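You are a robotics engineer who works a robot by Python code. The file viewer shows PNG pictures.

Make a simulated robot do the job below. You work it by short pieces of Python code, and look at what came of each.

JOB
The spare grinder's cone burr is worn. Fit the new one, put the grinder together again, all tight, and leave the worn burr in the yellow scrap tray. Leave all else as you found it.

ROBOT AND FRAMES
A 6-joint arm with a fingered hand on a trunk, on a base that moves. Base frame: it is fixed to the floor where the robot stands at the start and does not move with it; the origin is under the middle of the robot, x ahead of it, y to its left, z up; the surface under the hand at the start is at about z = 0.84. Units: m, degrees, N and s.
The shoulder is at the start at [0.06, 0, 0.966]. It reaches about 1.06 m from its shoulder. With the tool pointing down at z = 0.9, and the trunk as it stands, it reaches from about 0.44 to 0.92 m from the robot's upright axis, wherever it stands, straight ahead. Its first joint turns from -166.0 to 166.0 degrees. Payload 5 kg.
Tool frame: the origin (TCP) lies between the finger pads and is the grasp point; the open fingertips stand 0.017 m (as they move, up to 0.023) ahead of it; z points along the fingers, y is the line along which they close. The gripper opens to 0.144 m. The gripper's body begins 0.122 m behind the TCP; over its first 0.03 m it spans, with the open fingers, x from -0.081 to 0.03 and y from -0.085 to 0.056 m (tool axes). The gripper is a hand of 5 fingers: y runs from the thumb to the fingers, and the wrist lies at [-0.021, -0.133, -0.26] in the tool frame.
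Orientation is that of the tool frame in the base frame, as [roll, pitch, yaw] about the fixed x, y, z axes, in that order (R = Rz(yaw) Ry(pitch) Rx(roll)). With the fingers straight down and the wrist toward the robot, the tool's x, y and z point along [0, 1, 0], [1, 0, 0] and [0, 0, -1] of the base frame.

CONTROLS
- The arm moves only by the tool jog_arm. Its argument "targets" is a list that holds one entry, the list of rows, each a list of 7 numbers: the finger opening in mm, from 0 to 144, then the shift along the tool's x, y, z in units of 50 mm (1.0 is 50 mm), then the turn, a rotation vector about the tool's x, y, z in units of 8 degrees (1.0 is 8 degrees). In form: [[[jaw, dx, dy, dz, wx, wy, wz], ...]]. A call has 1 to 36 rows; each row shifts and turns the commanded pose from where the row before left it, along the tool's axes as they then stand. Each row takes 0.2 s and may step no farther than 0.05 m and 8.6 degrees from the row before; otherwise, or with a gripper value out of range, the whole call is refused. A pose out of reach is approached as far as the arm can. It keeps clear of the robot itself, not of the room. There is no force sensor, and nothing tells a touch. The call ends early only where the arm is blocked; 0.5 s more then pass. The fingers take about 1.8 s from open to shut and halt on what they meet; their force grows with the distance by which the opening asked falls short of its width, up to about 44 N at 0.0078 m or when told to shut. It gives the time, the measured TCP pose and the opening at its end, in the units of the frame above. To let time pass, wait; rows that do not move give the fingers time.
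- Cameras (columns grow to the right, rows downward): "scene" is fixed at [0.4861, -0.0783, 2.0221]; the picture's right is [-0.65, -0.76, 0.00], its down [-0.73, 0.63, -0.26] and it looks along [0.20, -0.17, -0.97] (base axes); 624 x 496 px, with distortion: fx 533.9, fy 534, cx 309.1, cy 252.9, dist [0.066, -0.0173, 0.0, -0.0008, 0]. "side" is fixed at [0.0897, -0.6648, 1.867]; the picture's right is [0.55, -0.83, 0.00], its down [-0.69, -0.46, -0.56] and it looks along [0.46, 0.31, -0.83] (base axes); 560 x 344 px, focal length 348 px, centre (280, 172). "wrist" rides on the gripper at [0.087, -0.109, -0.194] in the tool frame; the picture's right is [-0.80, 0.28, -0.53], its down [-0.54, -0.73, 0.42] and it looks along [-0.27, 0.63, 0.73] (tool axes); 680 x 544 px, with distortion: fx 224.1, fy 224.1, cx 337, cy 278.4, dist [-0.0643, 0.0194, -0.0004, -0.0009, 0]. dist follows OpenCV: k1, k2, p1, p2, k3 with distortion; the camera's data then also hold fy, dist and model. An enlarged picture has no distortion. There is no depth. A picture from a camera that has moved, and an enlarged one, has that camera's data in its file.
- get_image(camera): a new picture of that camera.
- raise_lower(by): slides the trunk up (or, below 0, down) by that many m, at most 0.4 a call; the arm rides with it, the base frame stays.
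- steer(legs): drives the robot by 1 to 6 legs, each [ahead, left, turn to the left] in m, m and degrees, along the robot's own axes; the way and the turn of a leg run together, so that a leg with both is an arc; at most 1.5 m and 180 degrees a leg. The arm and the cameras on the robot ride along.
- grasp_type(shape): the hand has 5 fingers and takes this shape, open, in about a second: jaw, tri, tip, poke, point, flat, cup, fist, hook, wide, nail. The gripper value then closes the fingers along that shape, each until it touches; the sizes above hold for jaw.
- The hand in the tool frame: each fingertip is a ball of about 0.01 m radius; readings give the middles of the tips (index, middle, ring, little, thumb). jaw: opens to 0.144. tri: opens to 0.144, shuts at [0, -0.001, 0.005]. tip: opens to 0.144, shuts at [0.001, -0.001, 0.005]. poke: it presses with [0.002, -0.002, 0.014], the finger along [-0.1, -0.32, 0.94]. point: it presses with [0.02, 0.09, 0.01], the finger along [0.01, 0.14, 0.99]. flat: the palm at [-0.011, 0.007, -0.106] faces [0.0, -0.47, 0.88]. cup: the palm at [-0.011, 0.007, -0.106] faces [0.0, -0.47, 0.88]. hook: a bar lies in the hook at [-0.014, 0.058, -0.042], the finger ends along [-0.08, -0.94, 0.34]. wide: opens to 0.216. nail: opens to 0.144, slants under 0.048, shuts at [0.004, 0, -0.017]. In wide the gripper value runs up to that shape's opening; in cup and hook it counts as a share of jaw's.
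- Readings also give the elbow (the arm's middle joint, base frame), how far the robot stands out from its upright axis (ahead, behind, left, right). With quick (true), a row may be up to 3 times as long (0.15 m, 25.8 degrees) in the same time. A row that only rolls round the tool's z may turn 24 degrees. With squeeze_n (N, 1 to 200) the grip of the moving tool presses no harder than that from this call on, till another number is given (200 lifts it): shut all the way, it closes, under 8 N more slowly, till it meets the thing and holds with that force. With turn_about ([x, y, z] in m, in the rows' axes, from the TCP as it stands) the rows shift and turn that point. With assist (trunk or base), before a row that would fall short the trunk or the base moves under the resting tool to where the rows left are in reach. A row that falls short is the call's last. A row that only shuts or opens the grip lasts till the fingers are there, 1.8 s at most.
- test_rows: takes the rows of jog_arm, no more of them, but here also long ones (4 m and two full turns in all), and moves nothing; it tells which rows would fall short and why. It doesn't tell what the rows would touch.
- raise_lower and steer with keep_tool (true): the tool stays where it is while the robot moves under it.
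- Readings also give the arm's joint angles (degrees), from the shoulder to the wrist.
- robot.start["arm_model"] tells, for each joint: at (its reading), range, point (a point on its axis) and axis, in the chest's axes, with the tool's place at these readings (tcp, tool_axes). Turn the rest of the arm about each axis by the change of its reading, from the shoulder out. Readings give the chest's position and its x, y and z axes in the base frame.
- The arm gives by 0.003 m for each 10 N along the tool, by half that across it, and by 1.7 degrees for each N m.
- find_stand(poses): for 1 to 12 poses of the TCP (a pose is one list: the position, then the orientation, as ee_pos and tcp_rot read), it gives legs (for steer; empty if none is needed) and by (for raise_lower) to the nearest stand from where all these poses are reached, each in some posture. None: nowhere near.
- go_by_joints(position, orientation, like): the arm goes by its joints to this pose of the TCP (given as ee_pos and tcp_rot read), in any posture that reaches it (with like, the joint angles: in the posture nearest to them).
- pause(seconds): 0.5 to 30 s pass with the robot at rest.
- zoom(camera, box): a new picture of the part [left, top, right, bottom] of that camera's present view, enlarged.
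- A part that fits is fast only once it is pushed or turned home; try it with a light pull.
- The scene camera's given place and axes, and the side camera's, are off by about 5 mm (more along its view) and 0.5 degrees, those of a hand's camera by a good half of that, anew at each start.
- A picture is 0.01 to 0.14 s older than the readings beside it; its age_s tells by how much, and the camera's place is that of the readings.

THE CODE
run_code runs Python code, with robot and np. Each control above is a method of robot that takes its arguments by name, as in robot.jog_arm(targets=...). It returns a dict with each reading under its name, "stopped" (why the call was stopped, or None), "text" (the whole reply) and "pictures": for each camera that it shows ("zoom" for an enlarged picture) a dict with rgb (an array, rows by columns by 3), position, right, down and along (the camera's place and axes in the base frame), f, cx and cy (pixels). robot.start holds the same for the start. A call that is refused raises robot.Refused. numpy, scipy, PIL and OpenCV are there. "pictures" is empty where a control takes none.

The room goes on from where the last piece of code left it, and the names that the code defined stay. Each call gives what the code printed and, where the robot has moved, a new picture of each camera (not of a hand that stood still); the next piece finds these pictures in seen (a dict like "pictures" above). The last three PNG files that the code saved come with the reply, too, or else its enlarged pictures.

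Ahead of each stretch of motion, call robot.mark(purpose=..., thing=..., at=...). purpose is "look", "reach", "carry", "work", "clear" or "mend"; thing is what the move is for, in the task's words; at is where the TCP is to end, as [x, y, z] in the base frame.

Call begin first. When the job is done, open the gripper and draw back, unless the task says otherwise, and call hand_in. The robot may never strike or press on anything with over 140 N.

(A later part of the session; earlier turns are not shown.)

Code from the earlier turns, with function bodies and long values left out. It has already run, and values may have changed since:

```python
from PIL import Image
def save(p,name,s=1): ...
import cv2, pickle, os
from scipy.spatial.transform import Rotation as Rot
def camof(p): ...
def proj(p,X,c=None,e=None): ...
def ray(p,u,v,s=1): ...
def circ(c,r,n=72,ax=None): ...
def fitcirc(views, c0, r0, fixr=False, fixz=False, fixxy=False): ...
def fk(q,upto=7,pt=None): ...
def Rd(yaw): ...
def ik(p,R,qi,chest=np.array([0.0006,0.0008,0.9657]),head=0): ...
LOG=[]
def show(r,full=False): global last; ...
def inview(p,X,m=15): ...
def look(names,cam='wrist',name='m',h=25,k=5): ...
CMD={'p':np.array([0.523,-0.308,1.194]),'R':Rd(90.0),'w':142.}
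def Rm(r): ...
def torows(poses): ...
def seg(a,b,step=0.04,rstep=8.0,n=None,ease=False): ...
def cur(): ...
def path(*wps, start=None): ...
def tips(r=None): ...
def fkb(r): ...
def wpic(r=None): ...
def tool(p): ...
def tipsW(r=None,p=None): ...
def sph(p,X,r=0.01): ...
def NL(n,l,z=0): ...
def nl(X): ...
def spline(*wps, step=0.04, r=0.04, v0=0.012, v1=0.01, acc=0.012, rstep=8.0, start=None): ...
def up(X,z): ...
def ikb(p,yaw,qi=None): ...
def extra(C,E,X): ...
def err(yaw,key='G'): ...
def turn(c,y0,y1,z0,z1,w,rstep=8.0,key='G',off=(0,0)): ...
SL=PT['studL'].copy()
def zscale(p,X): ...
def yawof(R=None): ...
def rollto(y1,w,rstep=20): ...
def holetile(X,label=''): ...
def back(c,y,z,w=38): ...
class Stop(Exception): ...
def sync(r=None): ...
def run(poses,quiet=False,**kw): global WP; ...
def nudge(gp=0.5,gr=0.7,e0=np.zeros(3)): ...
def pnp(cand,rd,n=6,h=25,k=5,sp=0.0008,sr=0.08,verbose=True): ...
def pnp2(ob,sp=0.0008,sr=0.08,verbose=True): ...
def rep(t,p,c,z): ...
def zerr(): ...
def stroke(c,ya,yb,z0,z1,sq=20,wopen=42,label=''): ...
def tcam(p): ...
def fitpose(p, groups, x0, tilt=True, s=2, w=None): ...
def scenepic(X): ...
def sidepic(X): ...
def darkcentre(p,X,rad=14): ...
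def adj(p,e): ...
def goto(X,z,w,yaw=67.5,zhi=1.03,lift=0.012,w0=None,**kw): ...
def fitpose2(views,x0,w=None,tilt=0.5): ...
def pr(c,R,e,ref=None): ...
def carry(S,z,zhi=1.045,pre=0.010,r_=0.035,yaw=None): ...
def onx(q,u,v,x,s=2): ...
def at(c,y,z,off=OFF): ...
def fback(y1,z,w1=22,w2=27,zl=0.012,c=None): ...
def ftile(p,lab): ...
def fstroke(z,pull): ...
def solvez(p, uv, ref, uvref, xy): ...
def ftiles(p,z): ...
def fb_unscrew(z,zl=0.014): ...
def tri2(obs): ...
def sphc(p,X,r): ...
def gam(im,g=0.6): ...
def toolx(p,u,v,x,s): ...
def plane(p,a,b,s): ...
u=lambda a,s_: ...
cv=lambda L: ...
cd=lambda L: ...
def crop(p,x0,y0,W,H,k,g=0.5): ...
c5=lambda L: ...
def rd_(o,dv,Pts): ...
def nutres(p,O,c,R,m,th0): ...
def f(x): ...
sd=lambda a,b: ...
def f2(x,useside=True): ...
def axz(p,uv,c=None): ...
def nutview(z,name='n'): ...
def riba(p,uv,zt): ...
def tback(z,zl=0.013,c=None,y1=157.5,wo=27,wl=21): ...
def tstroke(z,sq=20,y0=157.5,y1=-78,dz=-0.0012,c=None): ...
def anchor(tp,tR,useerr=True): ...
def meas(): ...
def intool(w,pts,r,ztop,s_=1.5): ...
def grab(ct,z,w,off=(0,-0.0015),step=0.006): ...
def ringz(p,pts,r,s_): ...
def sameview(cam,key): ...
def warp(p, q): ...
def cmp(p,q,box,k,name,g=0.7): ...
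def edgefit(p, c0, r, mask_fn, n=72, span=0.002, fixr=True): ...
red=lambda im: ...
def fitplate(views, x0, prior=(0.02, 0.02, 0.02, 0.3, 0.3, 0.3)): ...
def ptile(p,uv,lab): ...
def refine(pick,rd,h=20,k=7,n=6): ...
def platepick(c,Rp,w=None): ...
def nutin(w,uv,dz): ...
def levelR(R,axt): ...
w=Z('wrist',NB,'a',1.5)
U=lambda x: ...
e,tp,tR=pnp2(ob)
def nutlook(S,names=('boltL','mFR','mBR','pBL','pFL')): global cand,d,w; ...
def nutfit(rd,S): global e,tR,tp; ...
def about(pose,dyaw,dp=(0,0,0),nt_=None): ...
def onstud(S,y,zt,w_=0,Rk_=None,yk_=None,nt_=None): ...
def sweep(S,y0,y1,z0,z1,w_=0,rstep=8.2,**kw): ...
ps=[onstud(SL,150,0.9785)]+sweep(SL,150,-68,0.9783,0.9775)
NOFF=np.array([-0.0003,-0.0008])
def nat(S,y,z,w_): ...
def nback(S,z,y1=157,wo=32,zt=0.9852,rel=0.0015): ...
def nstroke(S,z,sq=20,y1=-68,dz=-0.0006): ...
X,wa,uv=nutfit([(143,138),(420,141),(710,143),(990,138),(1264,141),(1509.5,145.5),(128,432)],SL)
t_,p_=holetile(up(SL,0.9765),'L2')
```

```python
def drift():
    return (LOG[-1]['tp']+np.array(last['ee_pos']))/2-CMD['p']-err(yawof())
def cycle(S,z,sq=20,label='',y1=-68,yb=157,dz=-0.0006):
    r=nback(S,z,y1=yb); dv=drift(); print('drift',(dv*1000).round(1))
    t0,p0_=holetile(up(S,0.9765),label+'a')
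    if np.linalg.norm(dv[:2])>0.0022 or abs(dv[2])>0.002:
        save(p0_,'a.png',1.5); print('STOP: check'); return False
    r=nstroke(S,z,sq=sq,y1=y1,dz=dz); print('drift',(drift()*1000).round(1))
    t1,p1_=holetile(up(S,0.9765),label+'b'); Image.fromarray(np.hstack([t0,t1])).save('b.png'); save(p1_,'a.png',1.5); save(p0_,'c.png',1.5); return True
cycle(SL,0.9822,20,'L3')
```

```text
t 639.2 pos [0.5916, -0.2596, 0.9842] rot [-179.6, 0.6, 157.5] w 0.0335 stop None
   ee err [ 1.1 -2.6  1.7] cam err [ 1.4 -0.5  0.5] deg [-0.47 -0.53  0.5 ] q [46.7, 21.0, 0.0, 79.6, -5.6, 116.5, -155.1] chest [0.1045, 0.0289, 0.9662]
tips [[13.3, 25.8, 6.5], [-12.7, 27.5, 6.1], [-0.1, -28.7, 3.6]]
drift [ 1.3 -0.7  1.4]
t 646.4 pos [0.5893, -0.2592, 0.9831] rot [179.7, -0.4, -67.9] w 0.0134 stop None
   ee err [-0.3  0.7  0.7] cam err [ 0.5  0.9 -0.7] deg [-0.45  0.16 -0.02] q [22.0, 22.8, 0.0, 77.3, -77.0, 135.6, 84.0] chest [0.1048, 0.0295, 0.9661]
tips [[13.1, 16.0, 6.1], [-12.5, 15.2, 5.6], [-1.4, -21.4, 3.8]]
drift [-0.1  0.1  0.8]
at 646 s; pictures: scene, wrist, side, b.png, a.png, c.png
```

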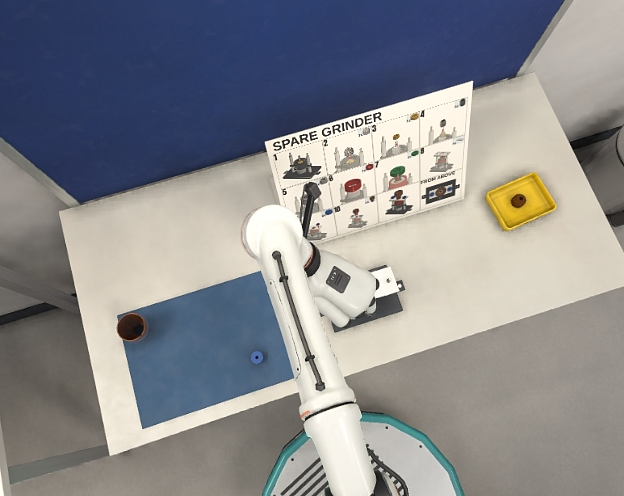

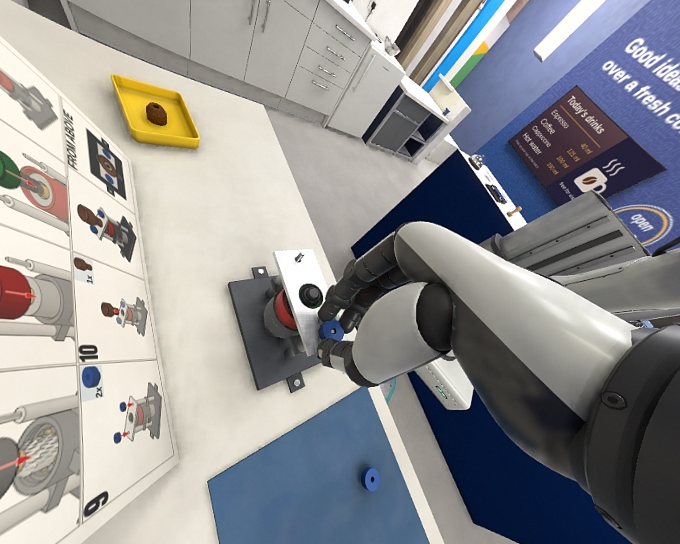

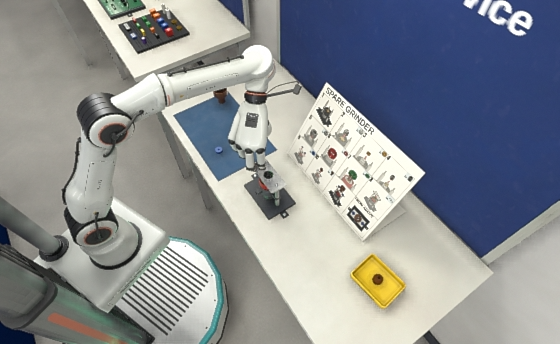

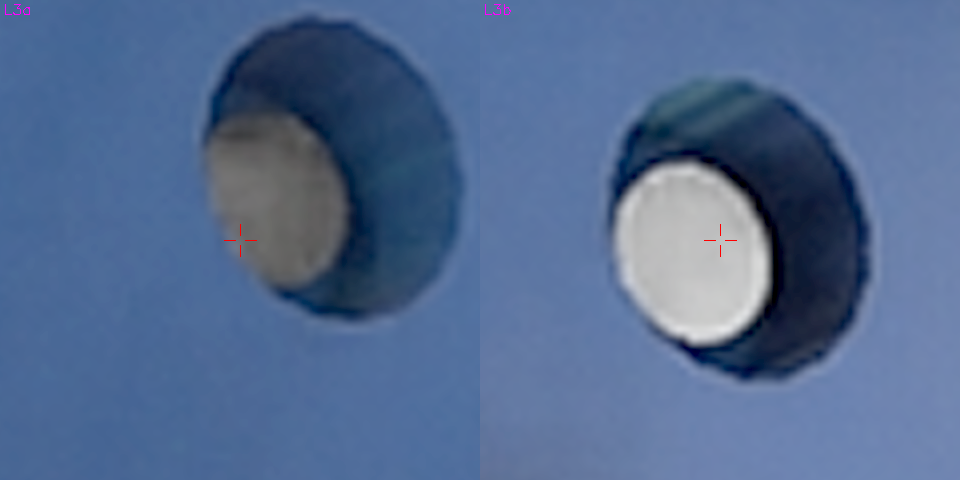

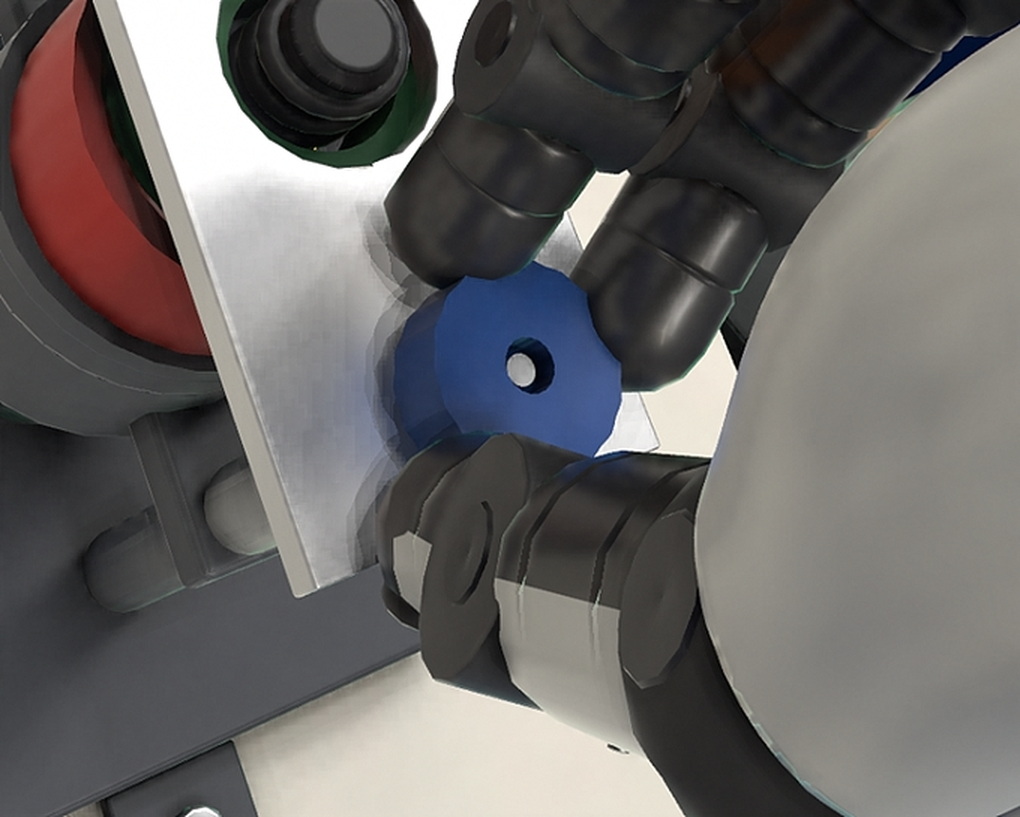

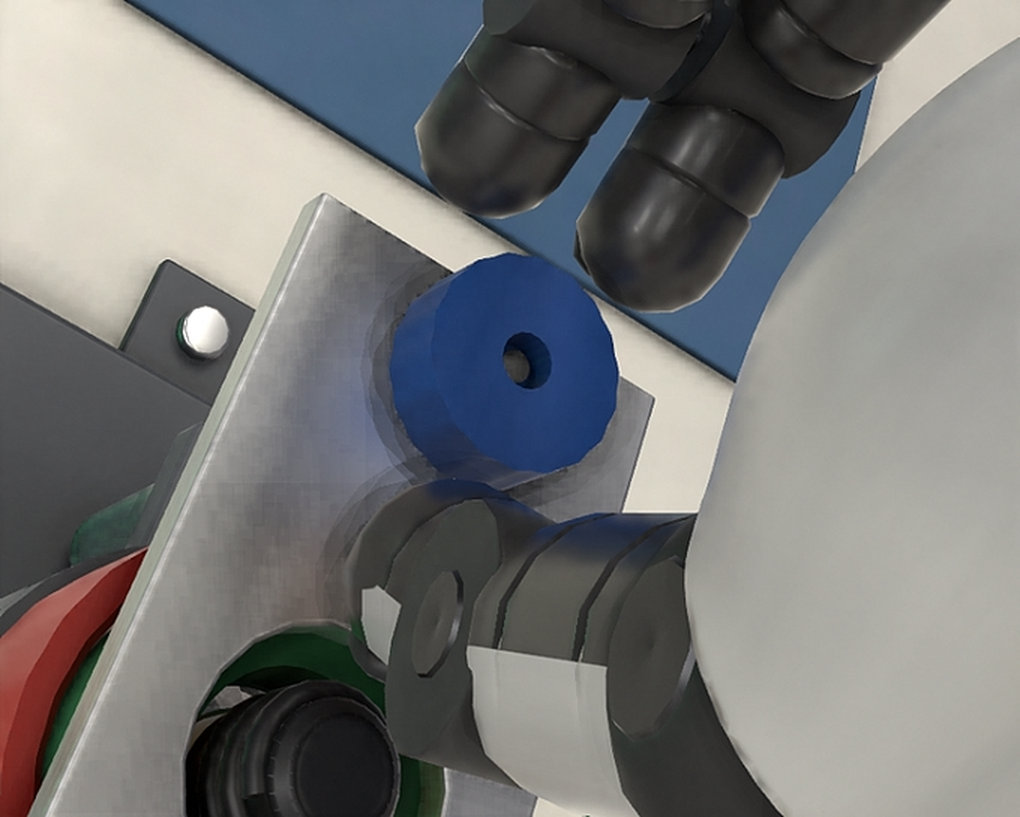

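```python
cycle(SL,0.9814,20,'L4',y1=-69,yb=159,dz=-0.0003)
```

```text
t 653.7 pos [0.5883, -0.2589, 0.9813] rot [-179.8, 0.2, 159.2] w 0.032 stop None
   ee err [-2.1 -1.9 -0.4] cam err [-0.3 -1.4 -0.3] deg [-0.16 -0.14  0.17] q [46.5, 21.9, 0.0, 78.6, -7.1, 118.4, -157.1] chest [0.1045, 0.0289, 0.9662]
tips [[12.5, 25.7, 5.9], [-11.9, 25.8, 6.3], [-0.2, -27.8, 4.3]]
drift [-1.2 -0.9 -0.1]
t 660.3 pos [0.5897, -0.2618, 0.9816] rot [179.8, -0.5, -68.7] w 0.0129 stop None
   ee err [ 0.1 -1.9 -0.3] cam err [ 0.1 -0.1 -0.9] deg [-0.5   0.02  0.21] q [22.2, 22.9, 0.0, 77.2, -76.9, 135.7, 84.3] chest [0.1051, 0.0293, 0.9662]
tips [[12.8, 13.6, 5.6], [-11.9, 15.1, 5.3], [-1.6, -22.3, 3.8]]
drift [-0.1 -1.7  0.2]
at 660 s; pictures: scene, wrist, side, b.png, a.png, c.png
```

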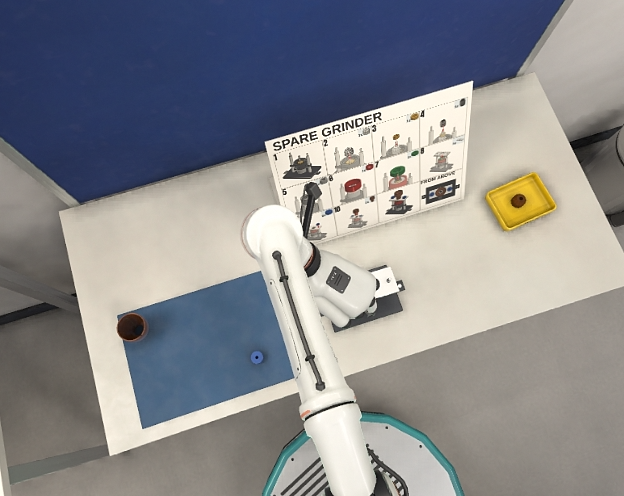

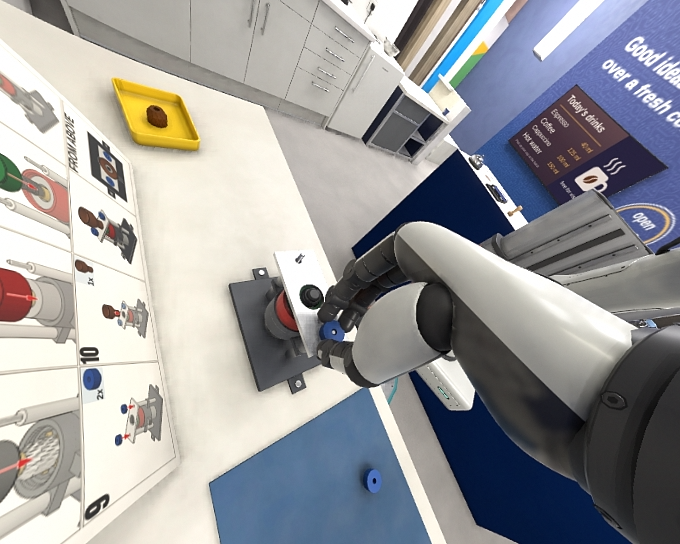

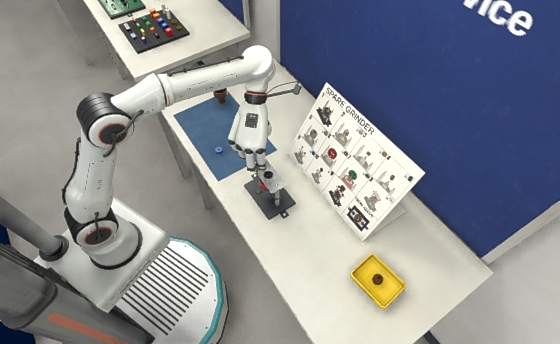

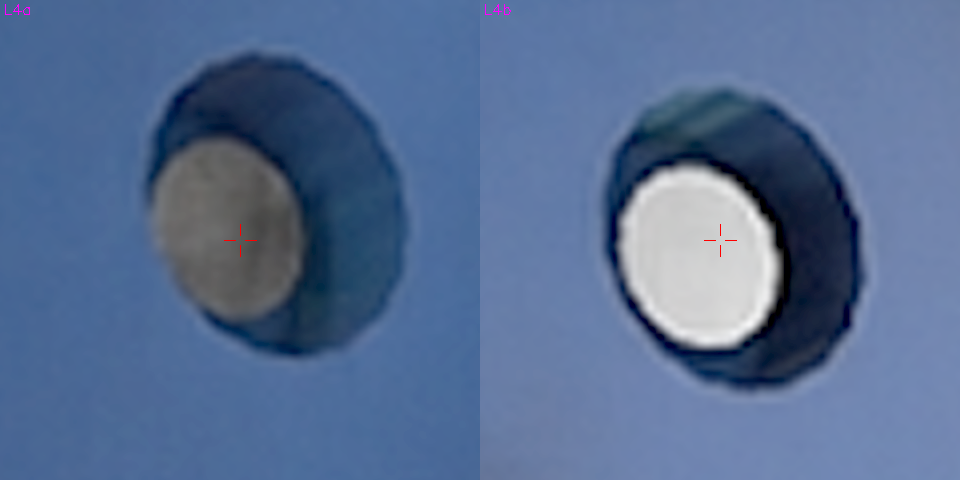

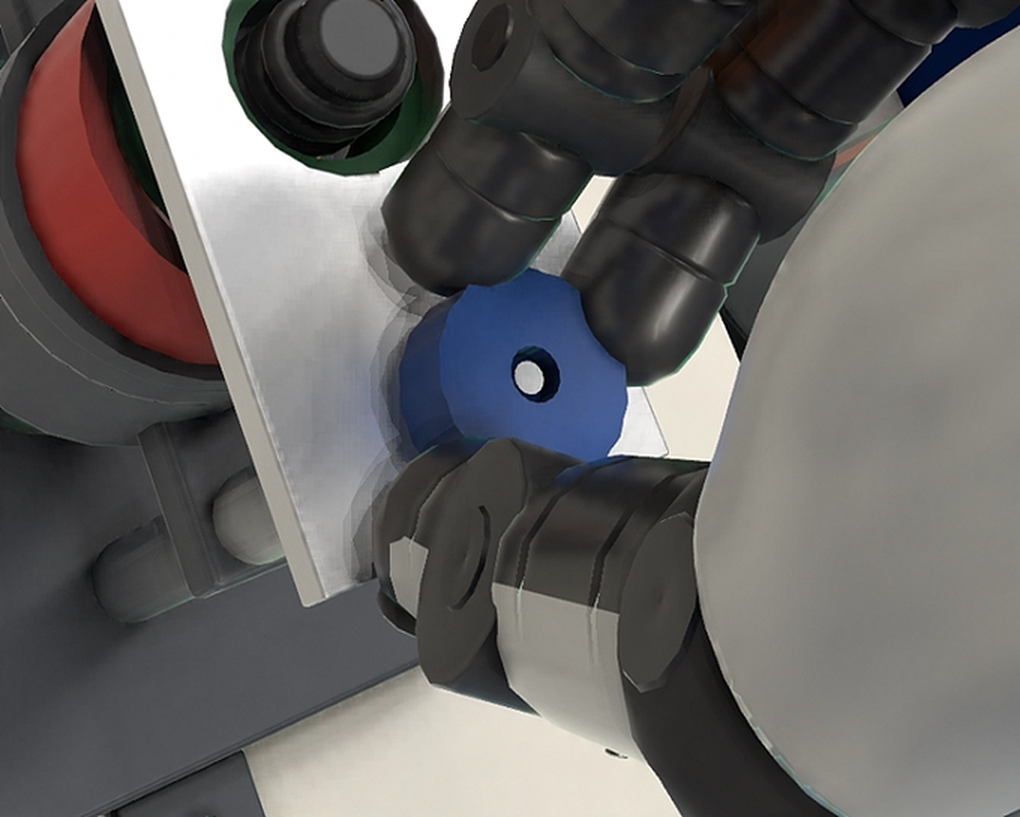

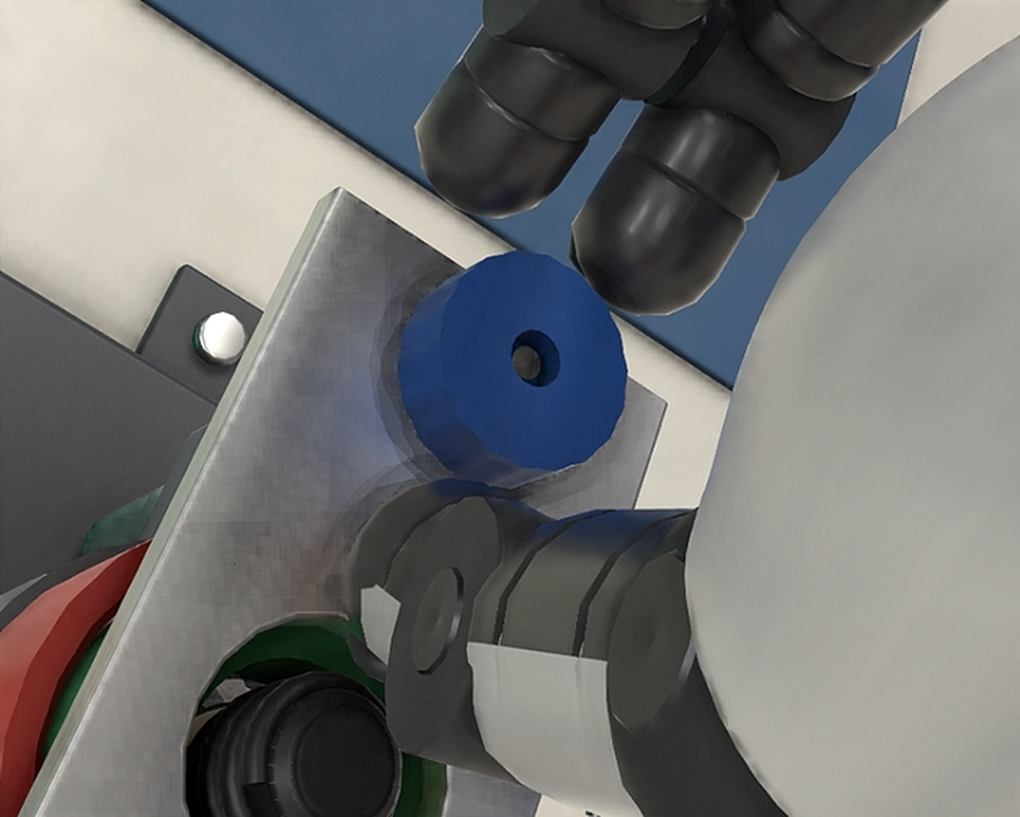

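```python
r=nback(SL,0.9812,y1=161); dv=drift(); print('drift',(dv*1000).round(1))
nutlook(SL,('boltL','mFR','pBL','pFL','studR')); save(w,'a.png',1.5)
```

```text
t 667.5 pos [0.5897, -0.2594, 0.9834] rot [-179.8, 0.5, 161.3] w 0.034 stop None
   ee err [-0.7 -2.4  1.9] cam err [ 1.1 -1.8  0.4] deg [-0.27 -0.46  0.09] q [46.4, 22.3, 0.0, 78.0, -8.2, 119.9, -159.4] chest [0.1043, 0.0289, 0.9662]
tips [[12.3, 26.4, 5.4], [-11.8, 26.3, 4.4], [0.4, -28.2, 4.3]]
drift [ 0.2 -1.3  1.5]
at 667 s; pictures: scene, wrist, side, m.png, a.png
```

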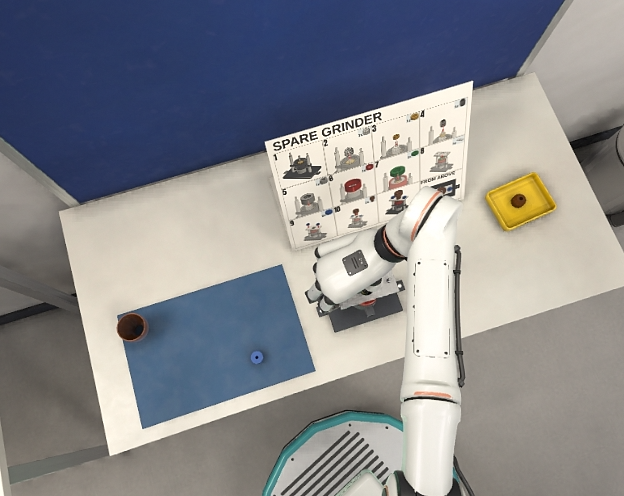

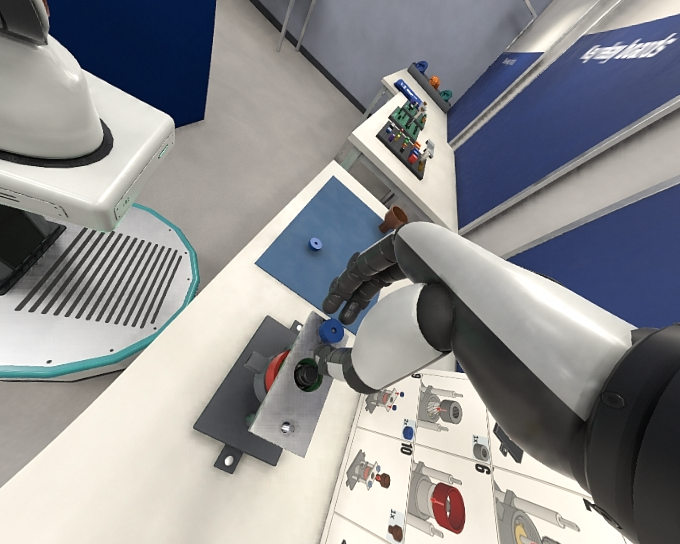

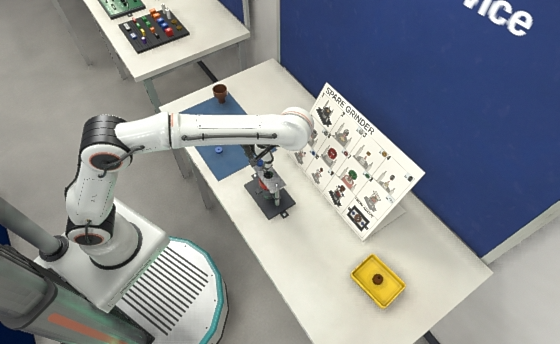

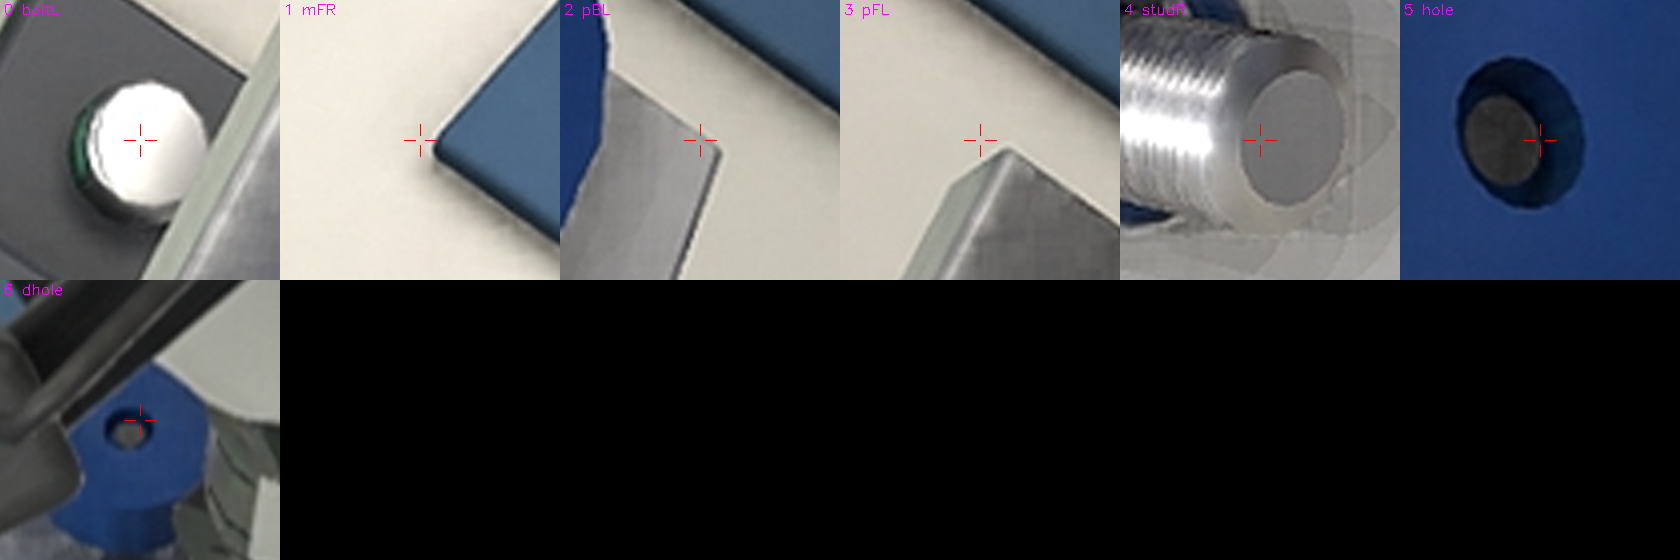

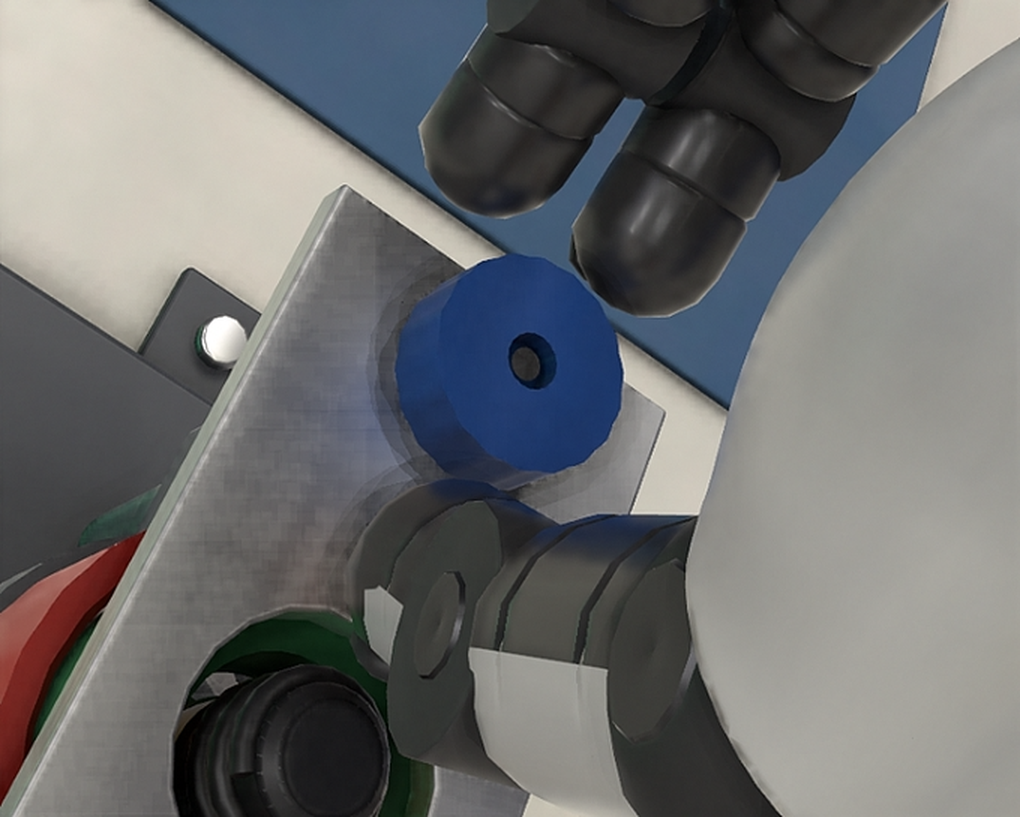

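```python
X,wa,uv=nutfit([(149,145),(430,151),(722,151),(1009,146),(1294,138),(1521,133),None],SL)
print(axz(wa,uv[-2],SL))
def topview(p,hole_uv,zt,R_=0.016,n=480):
    o,dv=ray(p,hole_uv[0],hole_uv[1],1); c=o+dv*(zt-o[2])/dv[2]
    g=np.linspace(-R_,R_,n); xx,yy=np.meshgrid(g,-g); Xw=np.c_[xx.ravel()+c[0],yy.ravel()+c[1],np.full(n*n,zt)]
    q=proj(p,Xw).astype('float32').reshape(n,n,2)
    im=cv2.remap(np.asarray(p['rgb']).astype('uint8'),q[...,0],q[...,1],cv2.INTER_CUBIC)
    return (255*(im/255.)**0.6).astype('uint8')
def findhole(p,X):
    im=np.asarray(p['rgb']).astype(float); q=proj(p,X); x0,y0=int(q[0]),int(q[1]); h=34
    sub=im[y0-h:y0+h,x0-h:x0+h]; ring=np.r_[sub[0],sub[-1],sub[:,0],sub[:,-1]]; bg=np.median(ring,0)
    m=(np.linalg.norm(sub-bg,axis=2)>0.3*np.linalg.norm(bg)).astype('uint8'); m=cv2.morphologyEx(m,cv2.MORPH_CLOSE,np.ones((5,5),'uint8'))
    cs,_=cv2.findContours(m,cv2.RETR_EXTERNAL,cv2.CHAIN_APPROX_NONE); c=max(cs,key=cv2.contourArea); el=cv2.fitEllipse(cv2.convexHull(c))
    return np.array(el[0])+[x0-h,y0-h]
hq=findhole(w,up(SL,0.978)); print(hq,uv[-2])
Image.fromarray(topview(w,hq,0.978)).save('a.png')
```

```text
pnp res 2.01 e [-1.47 -0.17 -0.09] [ 0.06 -0.05 -0.01] tool [ 0.5902 -0.2587  0.982 ] err [-0.2  -1.73  0.51] [-0.21 -0.51  0.08]
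(np.float64(0.9780239106411186), np.float64(0.14693348360211728))
[354.3334 240.3512] [354.7615 240.4549]
at 667 s; pictures: a.png
```

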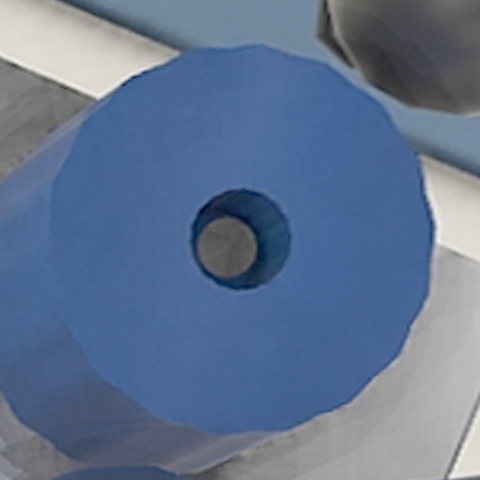

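```python
anchor(tp,tR)
def nturn(S,y1,z,sq=None):
    y0=yawof(); n=int(np.ceil(abs(y0-y1)/8.3))
    return run([nat(S,y0+(y1-y0)*t,z,0) for t in np.arange(1,n+1)/n],**({'squeeze_n':sq} if sq else {}))
SH=[]
def shot(S):
    t_,p_=holetile(up(S,0.9765),str(round(yawof()))); SH.append((yawof(),p_,t_)); return t_
r=nstroke(SL,0.9812,sq=32,y1=-21,dz=0); shot(SL)
nturn(SL,-45.5,0.9812); shot(SL)
nturn(SL,-70,0.9812); shot(SL)
def review(SH,S,zt=0.9774):
    tv=[]
    for y,p_,t_ in SH:
        hq=findhole(p_,up(S,zt)); tv.append(topview(p_,hq,zt))
    Image.fromarray(np.vstack([np.hstack([x[2] for x in SH]),np.hstack(tv)])).save('b.png')
review(SH,SL); save(SH[-1][1],'a.png',1.5)
```

```text
t 673.6 pos [0.5888, -0.2593, 0.9813] rot [179.7, 0.3, -20.9] w 0.0143 stop None
   ee err [-1.7  0.6 -0.5] cam err [-1.8  2.6  0. ] deg [-0.21  0.55 -0.01] q [19.0, 6.0, 0.0, 99.5, -66.6, 94.8, 72.4] chest [0.1043, 0.0296, 0.9662]
tips [[11.5, 16.2, 5.0], [-13.1, 14.3, 5.5], [2.2, -19.6, 4.0]]
t 674.7 pos [0.589, -0.2593, 0.9823] rot [179.4, 0.1, -45.5] w 0.0143 stop None
   ee err [-1.   0.7  0.4] cam err [-2.   2.8 -0.7] deg [-0.24  0.61 -0.02] q [19.5, 15.1, 0.0, 88.1, -71.9, 116.1, 80.0] chest [0.1047, 0.0296, 0.9662]
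tips [[11.5, 16.2, 5.0], [-11.5, 14.0, 5.4], [0.3, -21.1, 4.3]]
t 675.7 pos [0.5894, -0.2597, 0.9822] rot [179.4, -0.2, -70.0] w 0.0144 stop None
   ee err [-0.2  0.2  0.2] cam err [ 0.2  1.7 -0.2] deg [-0.34  0.56  0.01] q [22.2, 23.7, 0.0, 76.3, -77.8, 137.7, 83.9] chest [0.104, 0.0295, 0.9657]
tips [[12.2, 14.5, 4.4], [-12.5, 15.0, 4.9], [-1.6, -19.7, 3.9]]
at 676 s; pictures: scene, wrist, side, b.png, a.png
```

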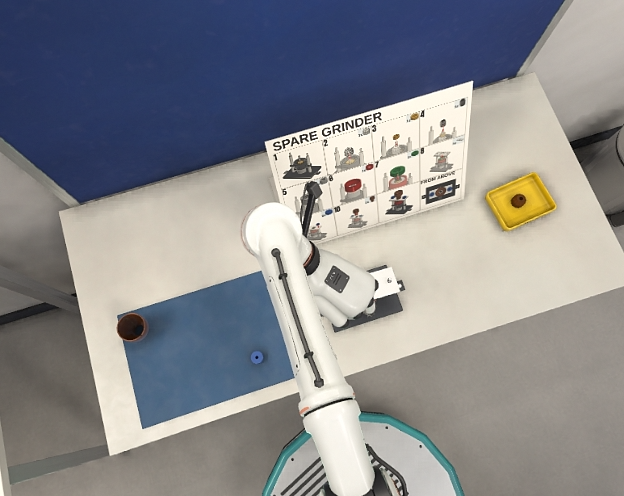

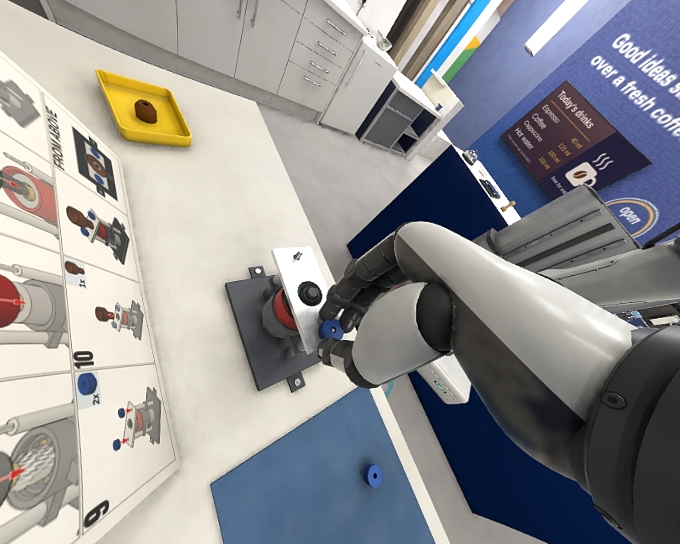

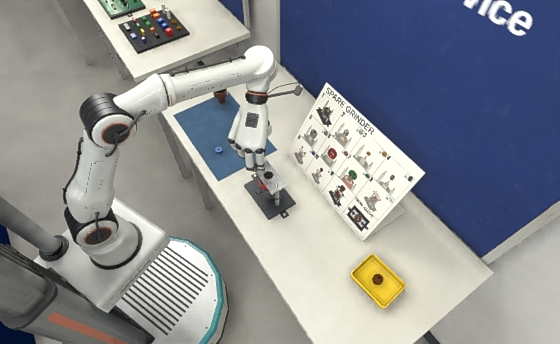

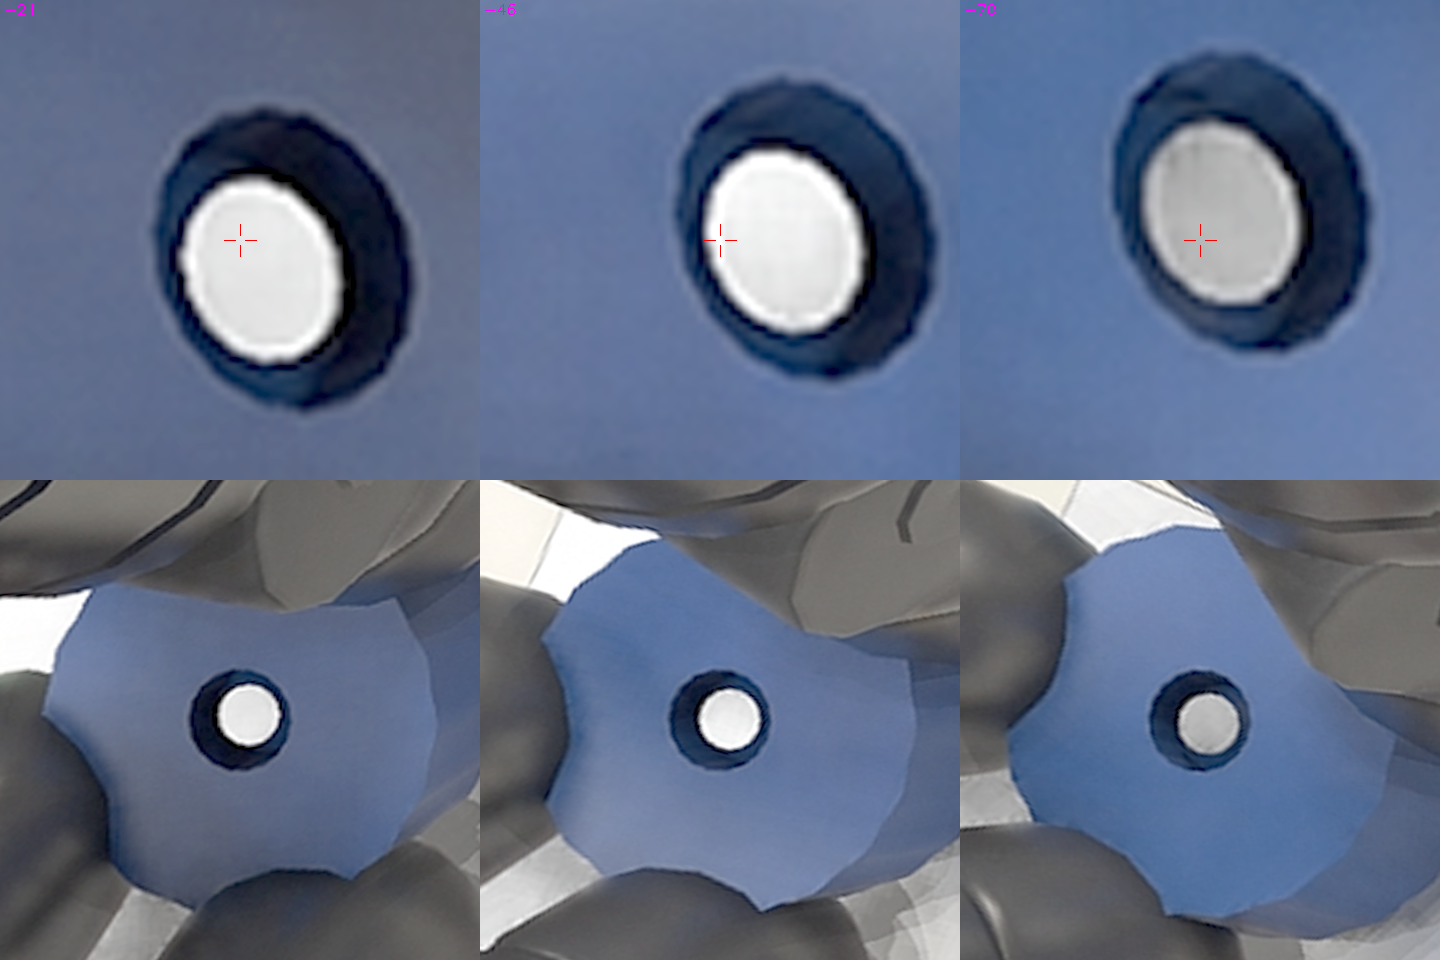

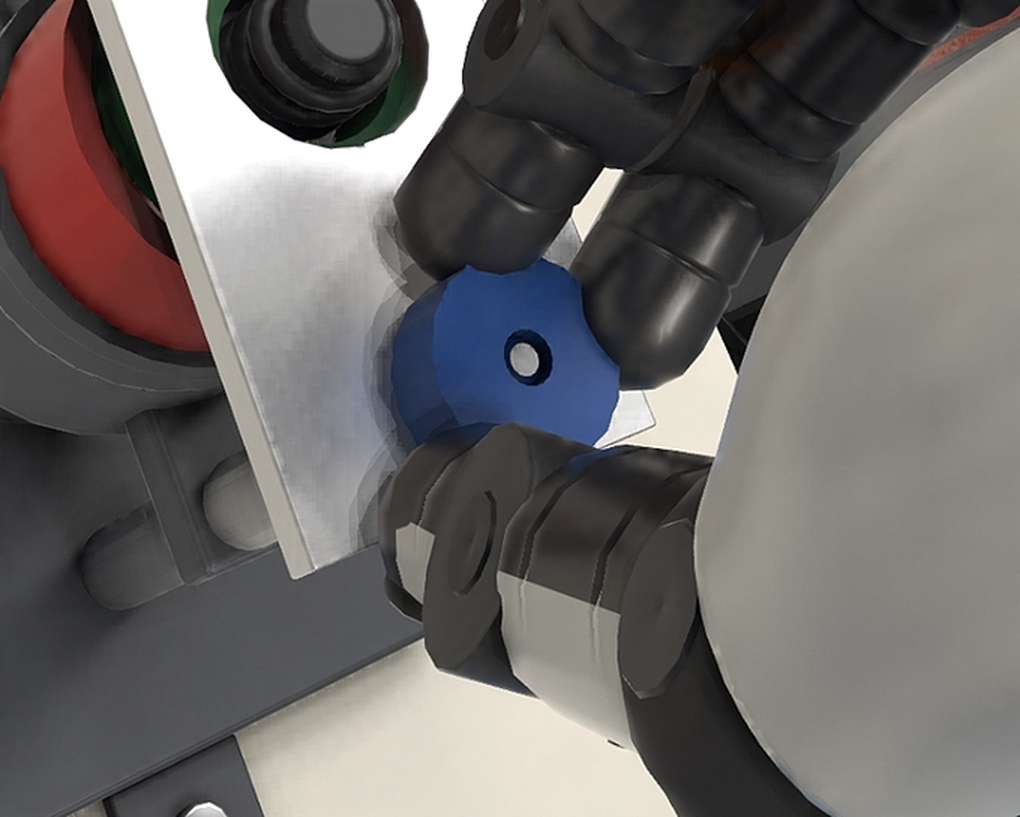

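```python
def flutes(p,S,zt=0.9774,plot=None):
    hq=findhole(p,up(S,zt)); o,dv=ray(p,hq[0],hq[1],1); c=o+dv*(zt-o[2])/dv[2]
    th=np.radians(np.arange(0,360,0.5)); rr=np.linspace(0.0118,0.0142,97)
    Xw=np.stack([c[0]+np.outer(rr,np.cos(th)),c[1]+np.outer(rr,np.sin(th)),np.full((len(rr),len(th)),zt)],-1)
    q=proj(p,Xw.reshape(-1,3)).astype('float32').reshape(len(rr),len(th),2)
    im=cv2.remap(np.asarray(p['rgb']).astype('uint8'),q[...,0],q[...,1],cv2.INTER_CUBIC)
    im=(255*(im/255.)**0.6).astype('uint8'); return cv2.resize(im,None,fx=2.3,fy=2,interpolation=cv2.INTER_CUBIC)
def fluteplot(pics,S,name='b'):
    rows=[]
    for p_ in pics:
        im=flutes(p_,S).astype(float); lo,hi=np.percentile(im,[2,80]); im=np.clip((im-lo)/(hi-lo)*255,0,255).astype('uint8').copy()
        for a in range(0,360,20): cv2.line(im,(int(a*4.6),0),(int(a*4.6),25),(255,0,0),1); cv2.putText(im,str(a),(int(a*4.6)+2,20),0,0.4,(255,255,0),1)
        rows.append(im)
    Image.fromarray(np.vstack(rows)).save(name+'.png')
fluteplot([w]+[x[1] for x in SH],SL)
```

```text
at 676 s; pictures: b.png
```

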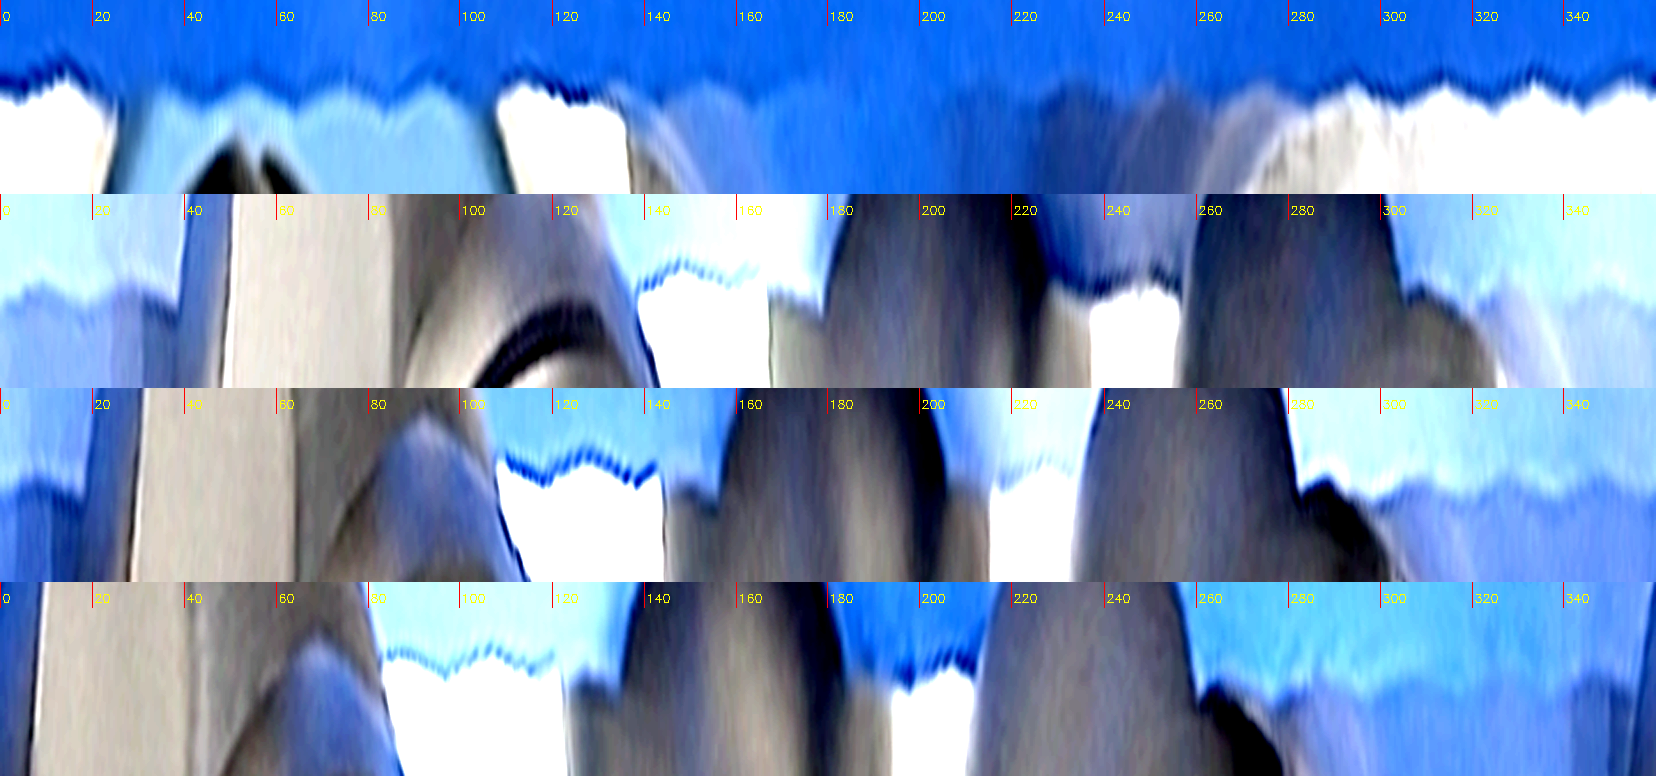

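```python
CMD['p']=CMD['p']+0.5*drift()*[1,1,0]
r=nback(SL,0.9810,y1=60); print('drift',(drift()*1000).round(1))
SH=[]; shot(SL)
r=nstroke(SL,0.9810,sq=36,y1=30,dz=0); shot(SL)
nturn(SL,0,0.9810); shot(SL)
review(SH,SL); fluteplot([x[1] for x in SH],SL,'c'); save(SH[-1][1],'a.png',1.5)
```

```text
t 681.1 pos [0.5892, -0.2597, 0.9821] rot [-179.9, 0.6, 60.0] w 0.0309 stop None
   ee err [-2.1 -1.3  1. ] cam err [-1.3 -1.  -0.2] deg [-0.5   0.17 -0.02] q [38.4, -9.4, 0.0, 115.9, -3.5, 43.0, -24.2] chest [0.1022, 0.03, 0.9667]
tips [[12.7, 25.5, 6.3], [-11.9, 26.7, 6.6], [-0.2, -28.1, 4.2]]
drift [-1.7 -0.8  0.5]
t 682.8 pos [0.5915, -0.2578, 0.98] rot [179.9, -0.1, 30.6] w 0.0204 stop None
   ee err [ 0.3  1.3 -1.3] cam err [-0.1  0.7 -0. ] deg [-0.17 -0.19  0.63] q [28.5, -9.0, 0.0, 115.7, -39.9, 50.6, 32.4] chest [0.1024, 0.0305, 0.9667]
tips [[14.9, 23.5, 5.3], [-14.2, 17.4, 5.3], [-5.2, -20.0, 2.8]]
t 684.1 pos [0.5953, -0.2621, 0.9817] rot [179.9, -0.1, 0.4] w 0.0172 stop None
   ee err [ 4.4 -2.4  0.2] cam err [ 2.7 -2.3 -0.4] deg [-0.13 -0.03  0.44] q [21.2, -1.2, 0.0, 107.5, -59.6, 75.3, 61.7] chest [0.1039, 0.029, 0.9667]
tips [[11.5, 12.6, 2.4], [-13.1, 14.6, 4.0], [15.2, 2.5, -5.8]]
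at 684 s; pictures: scene, wrist, side, b.png, c.png, a.png
```

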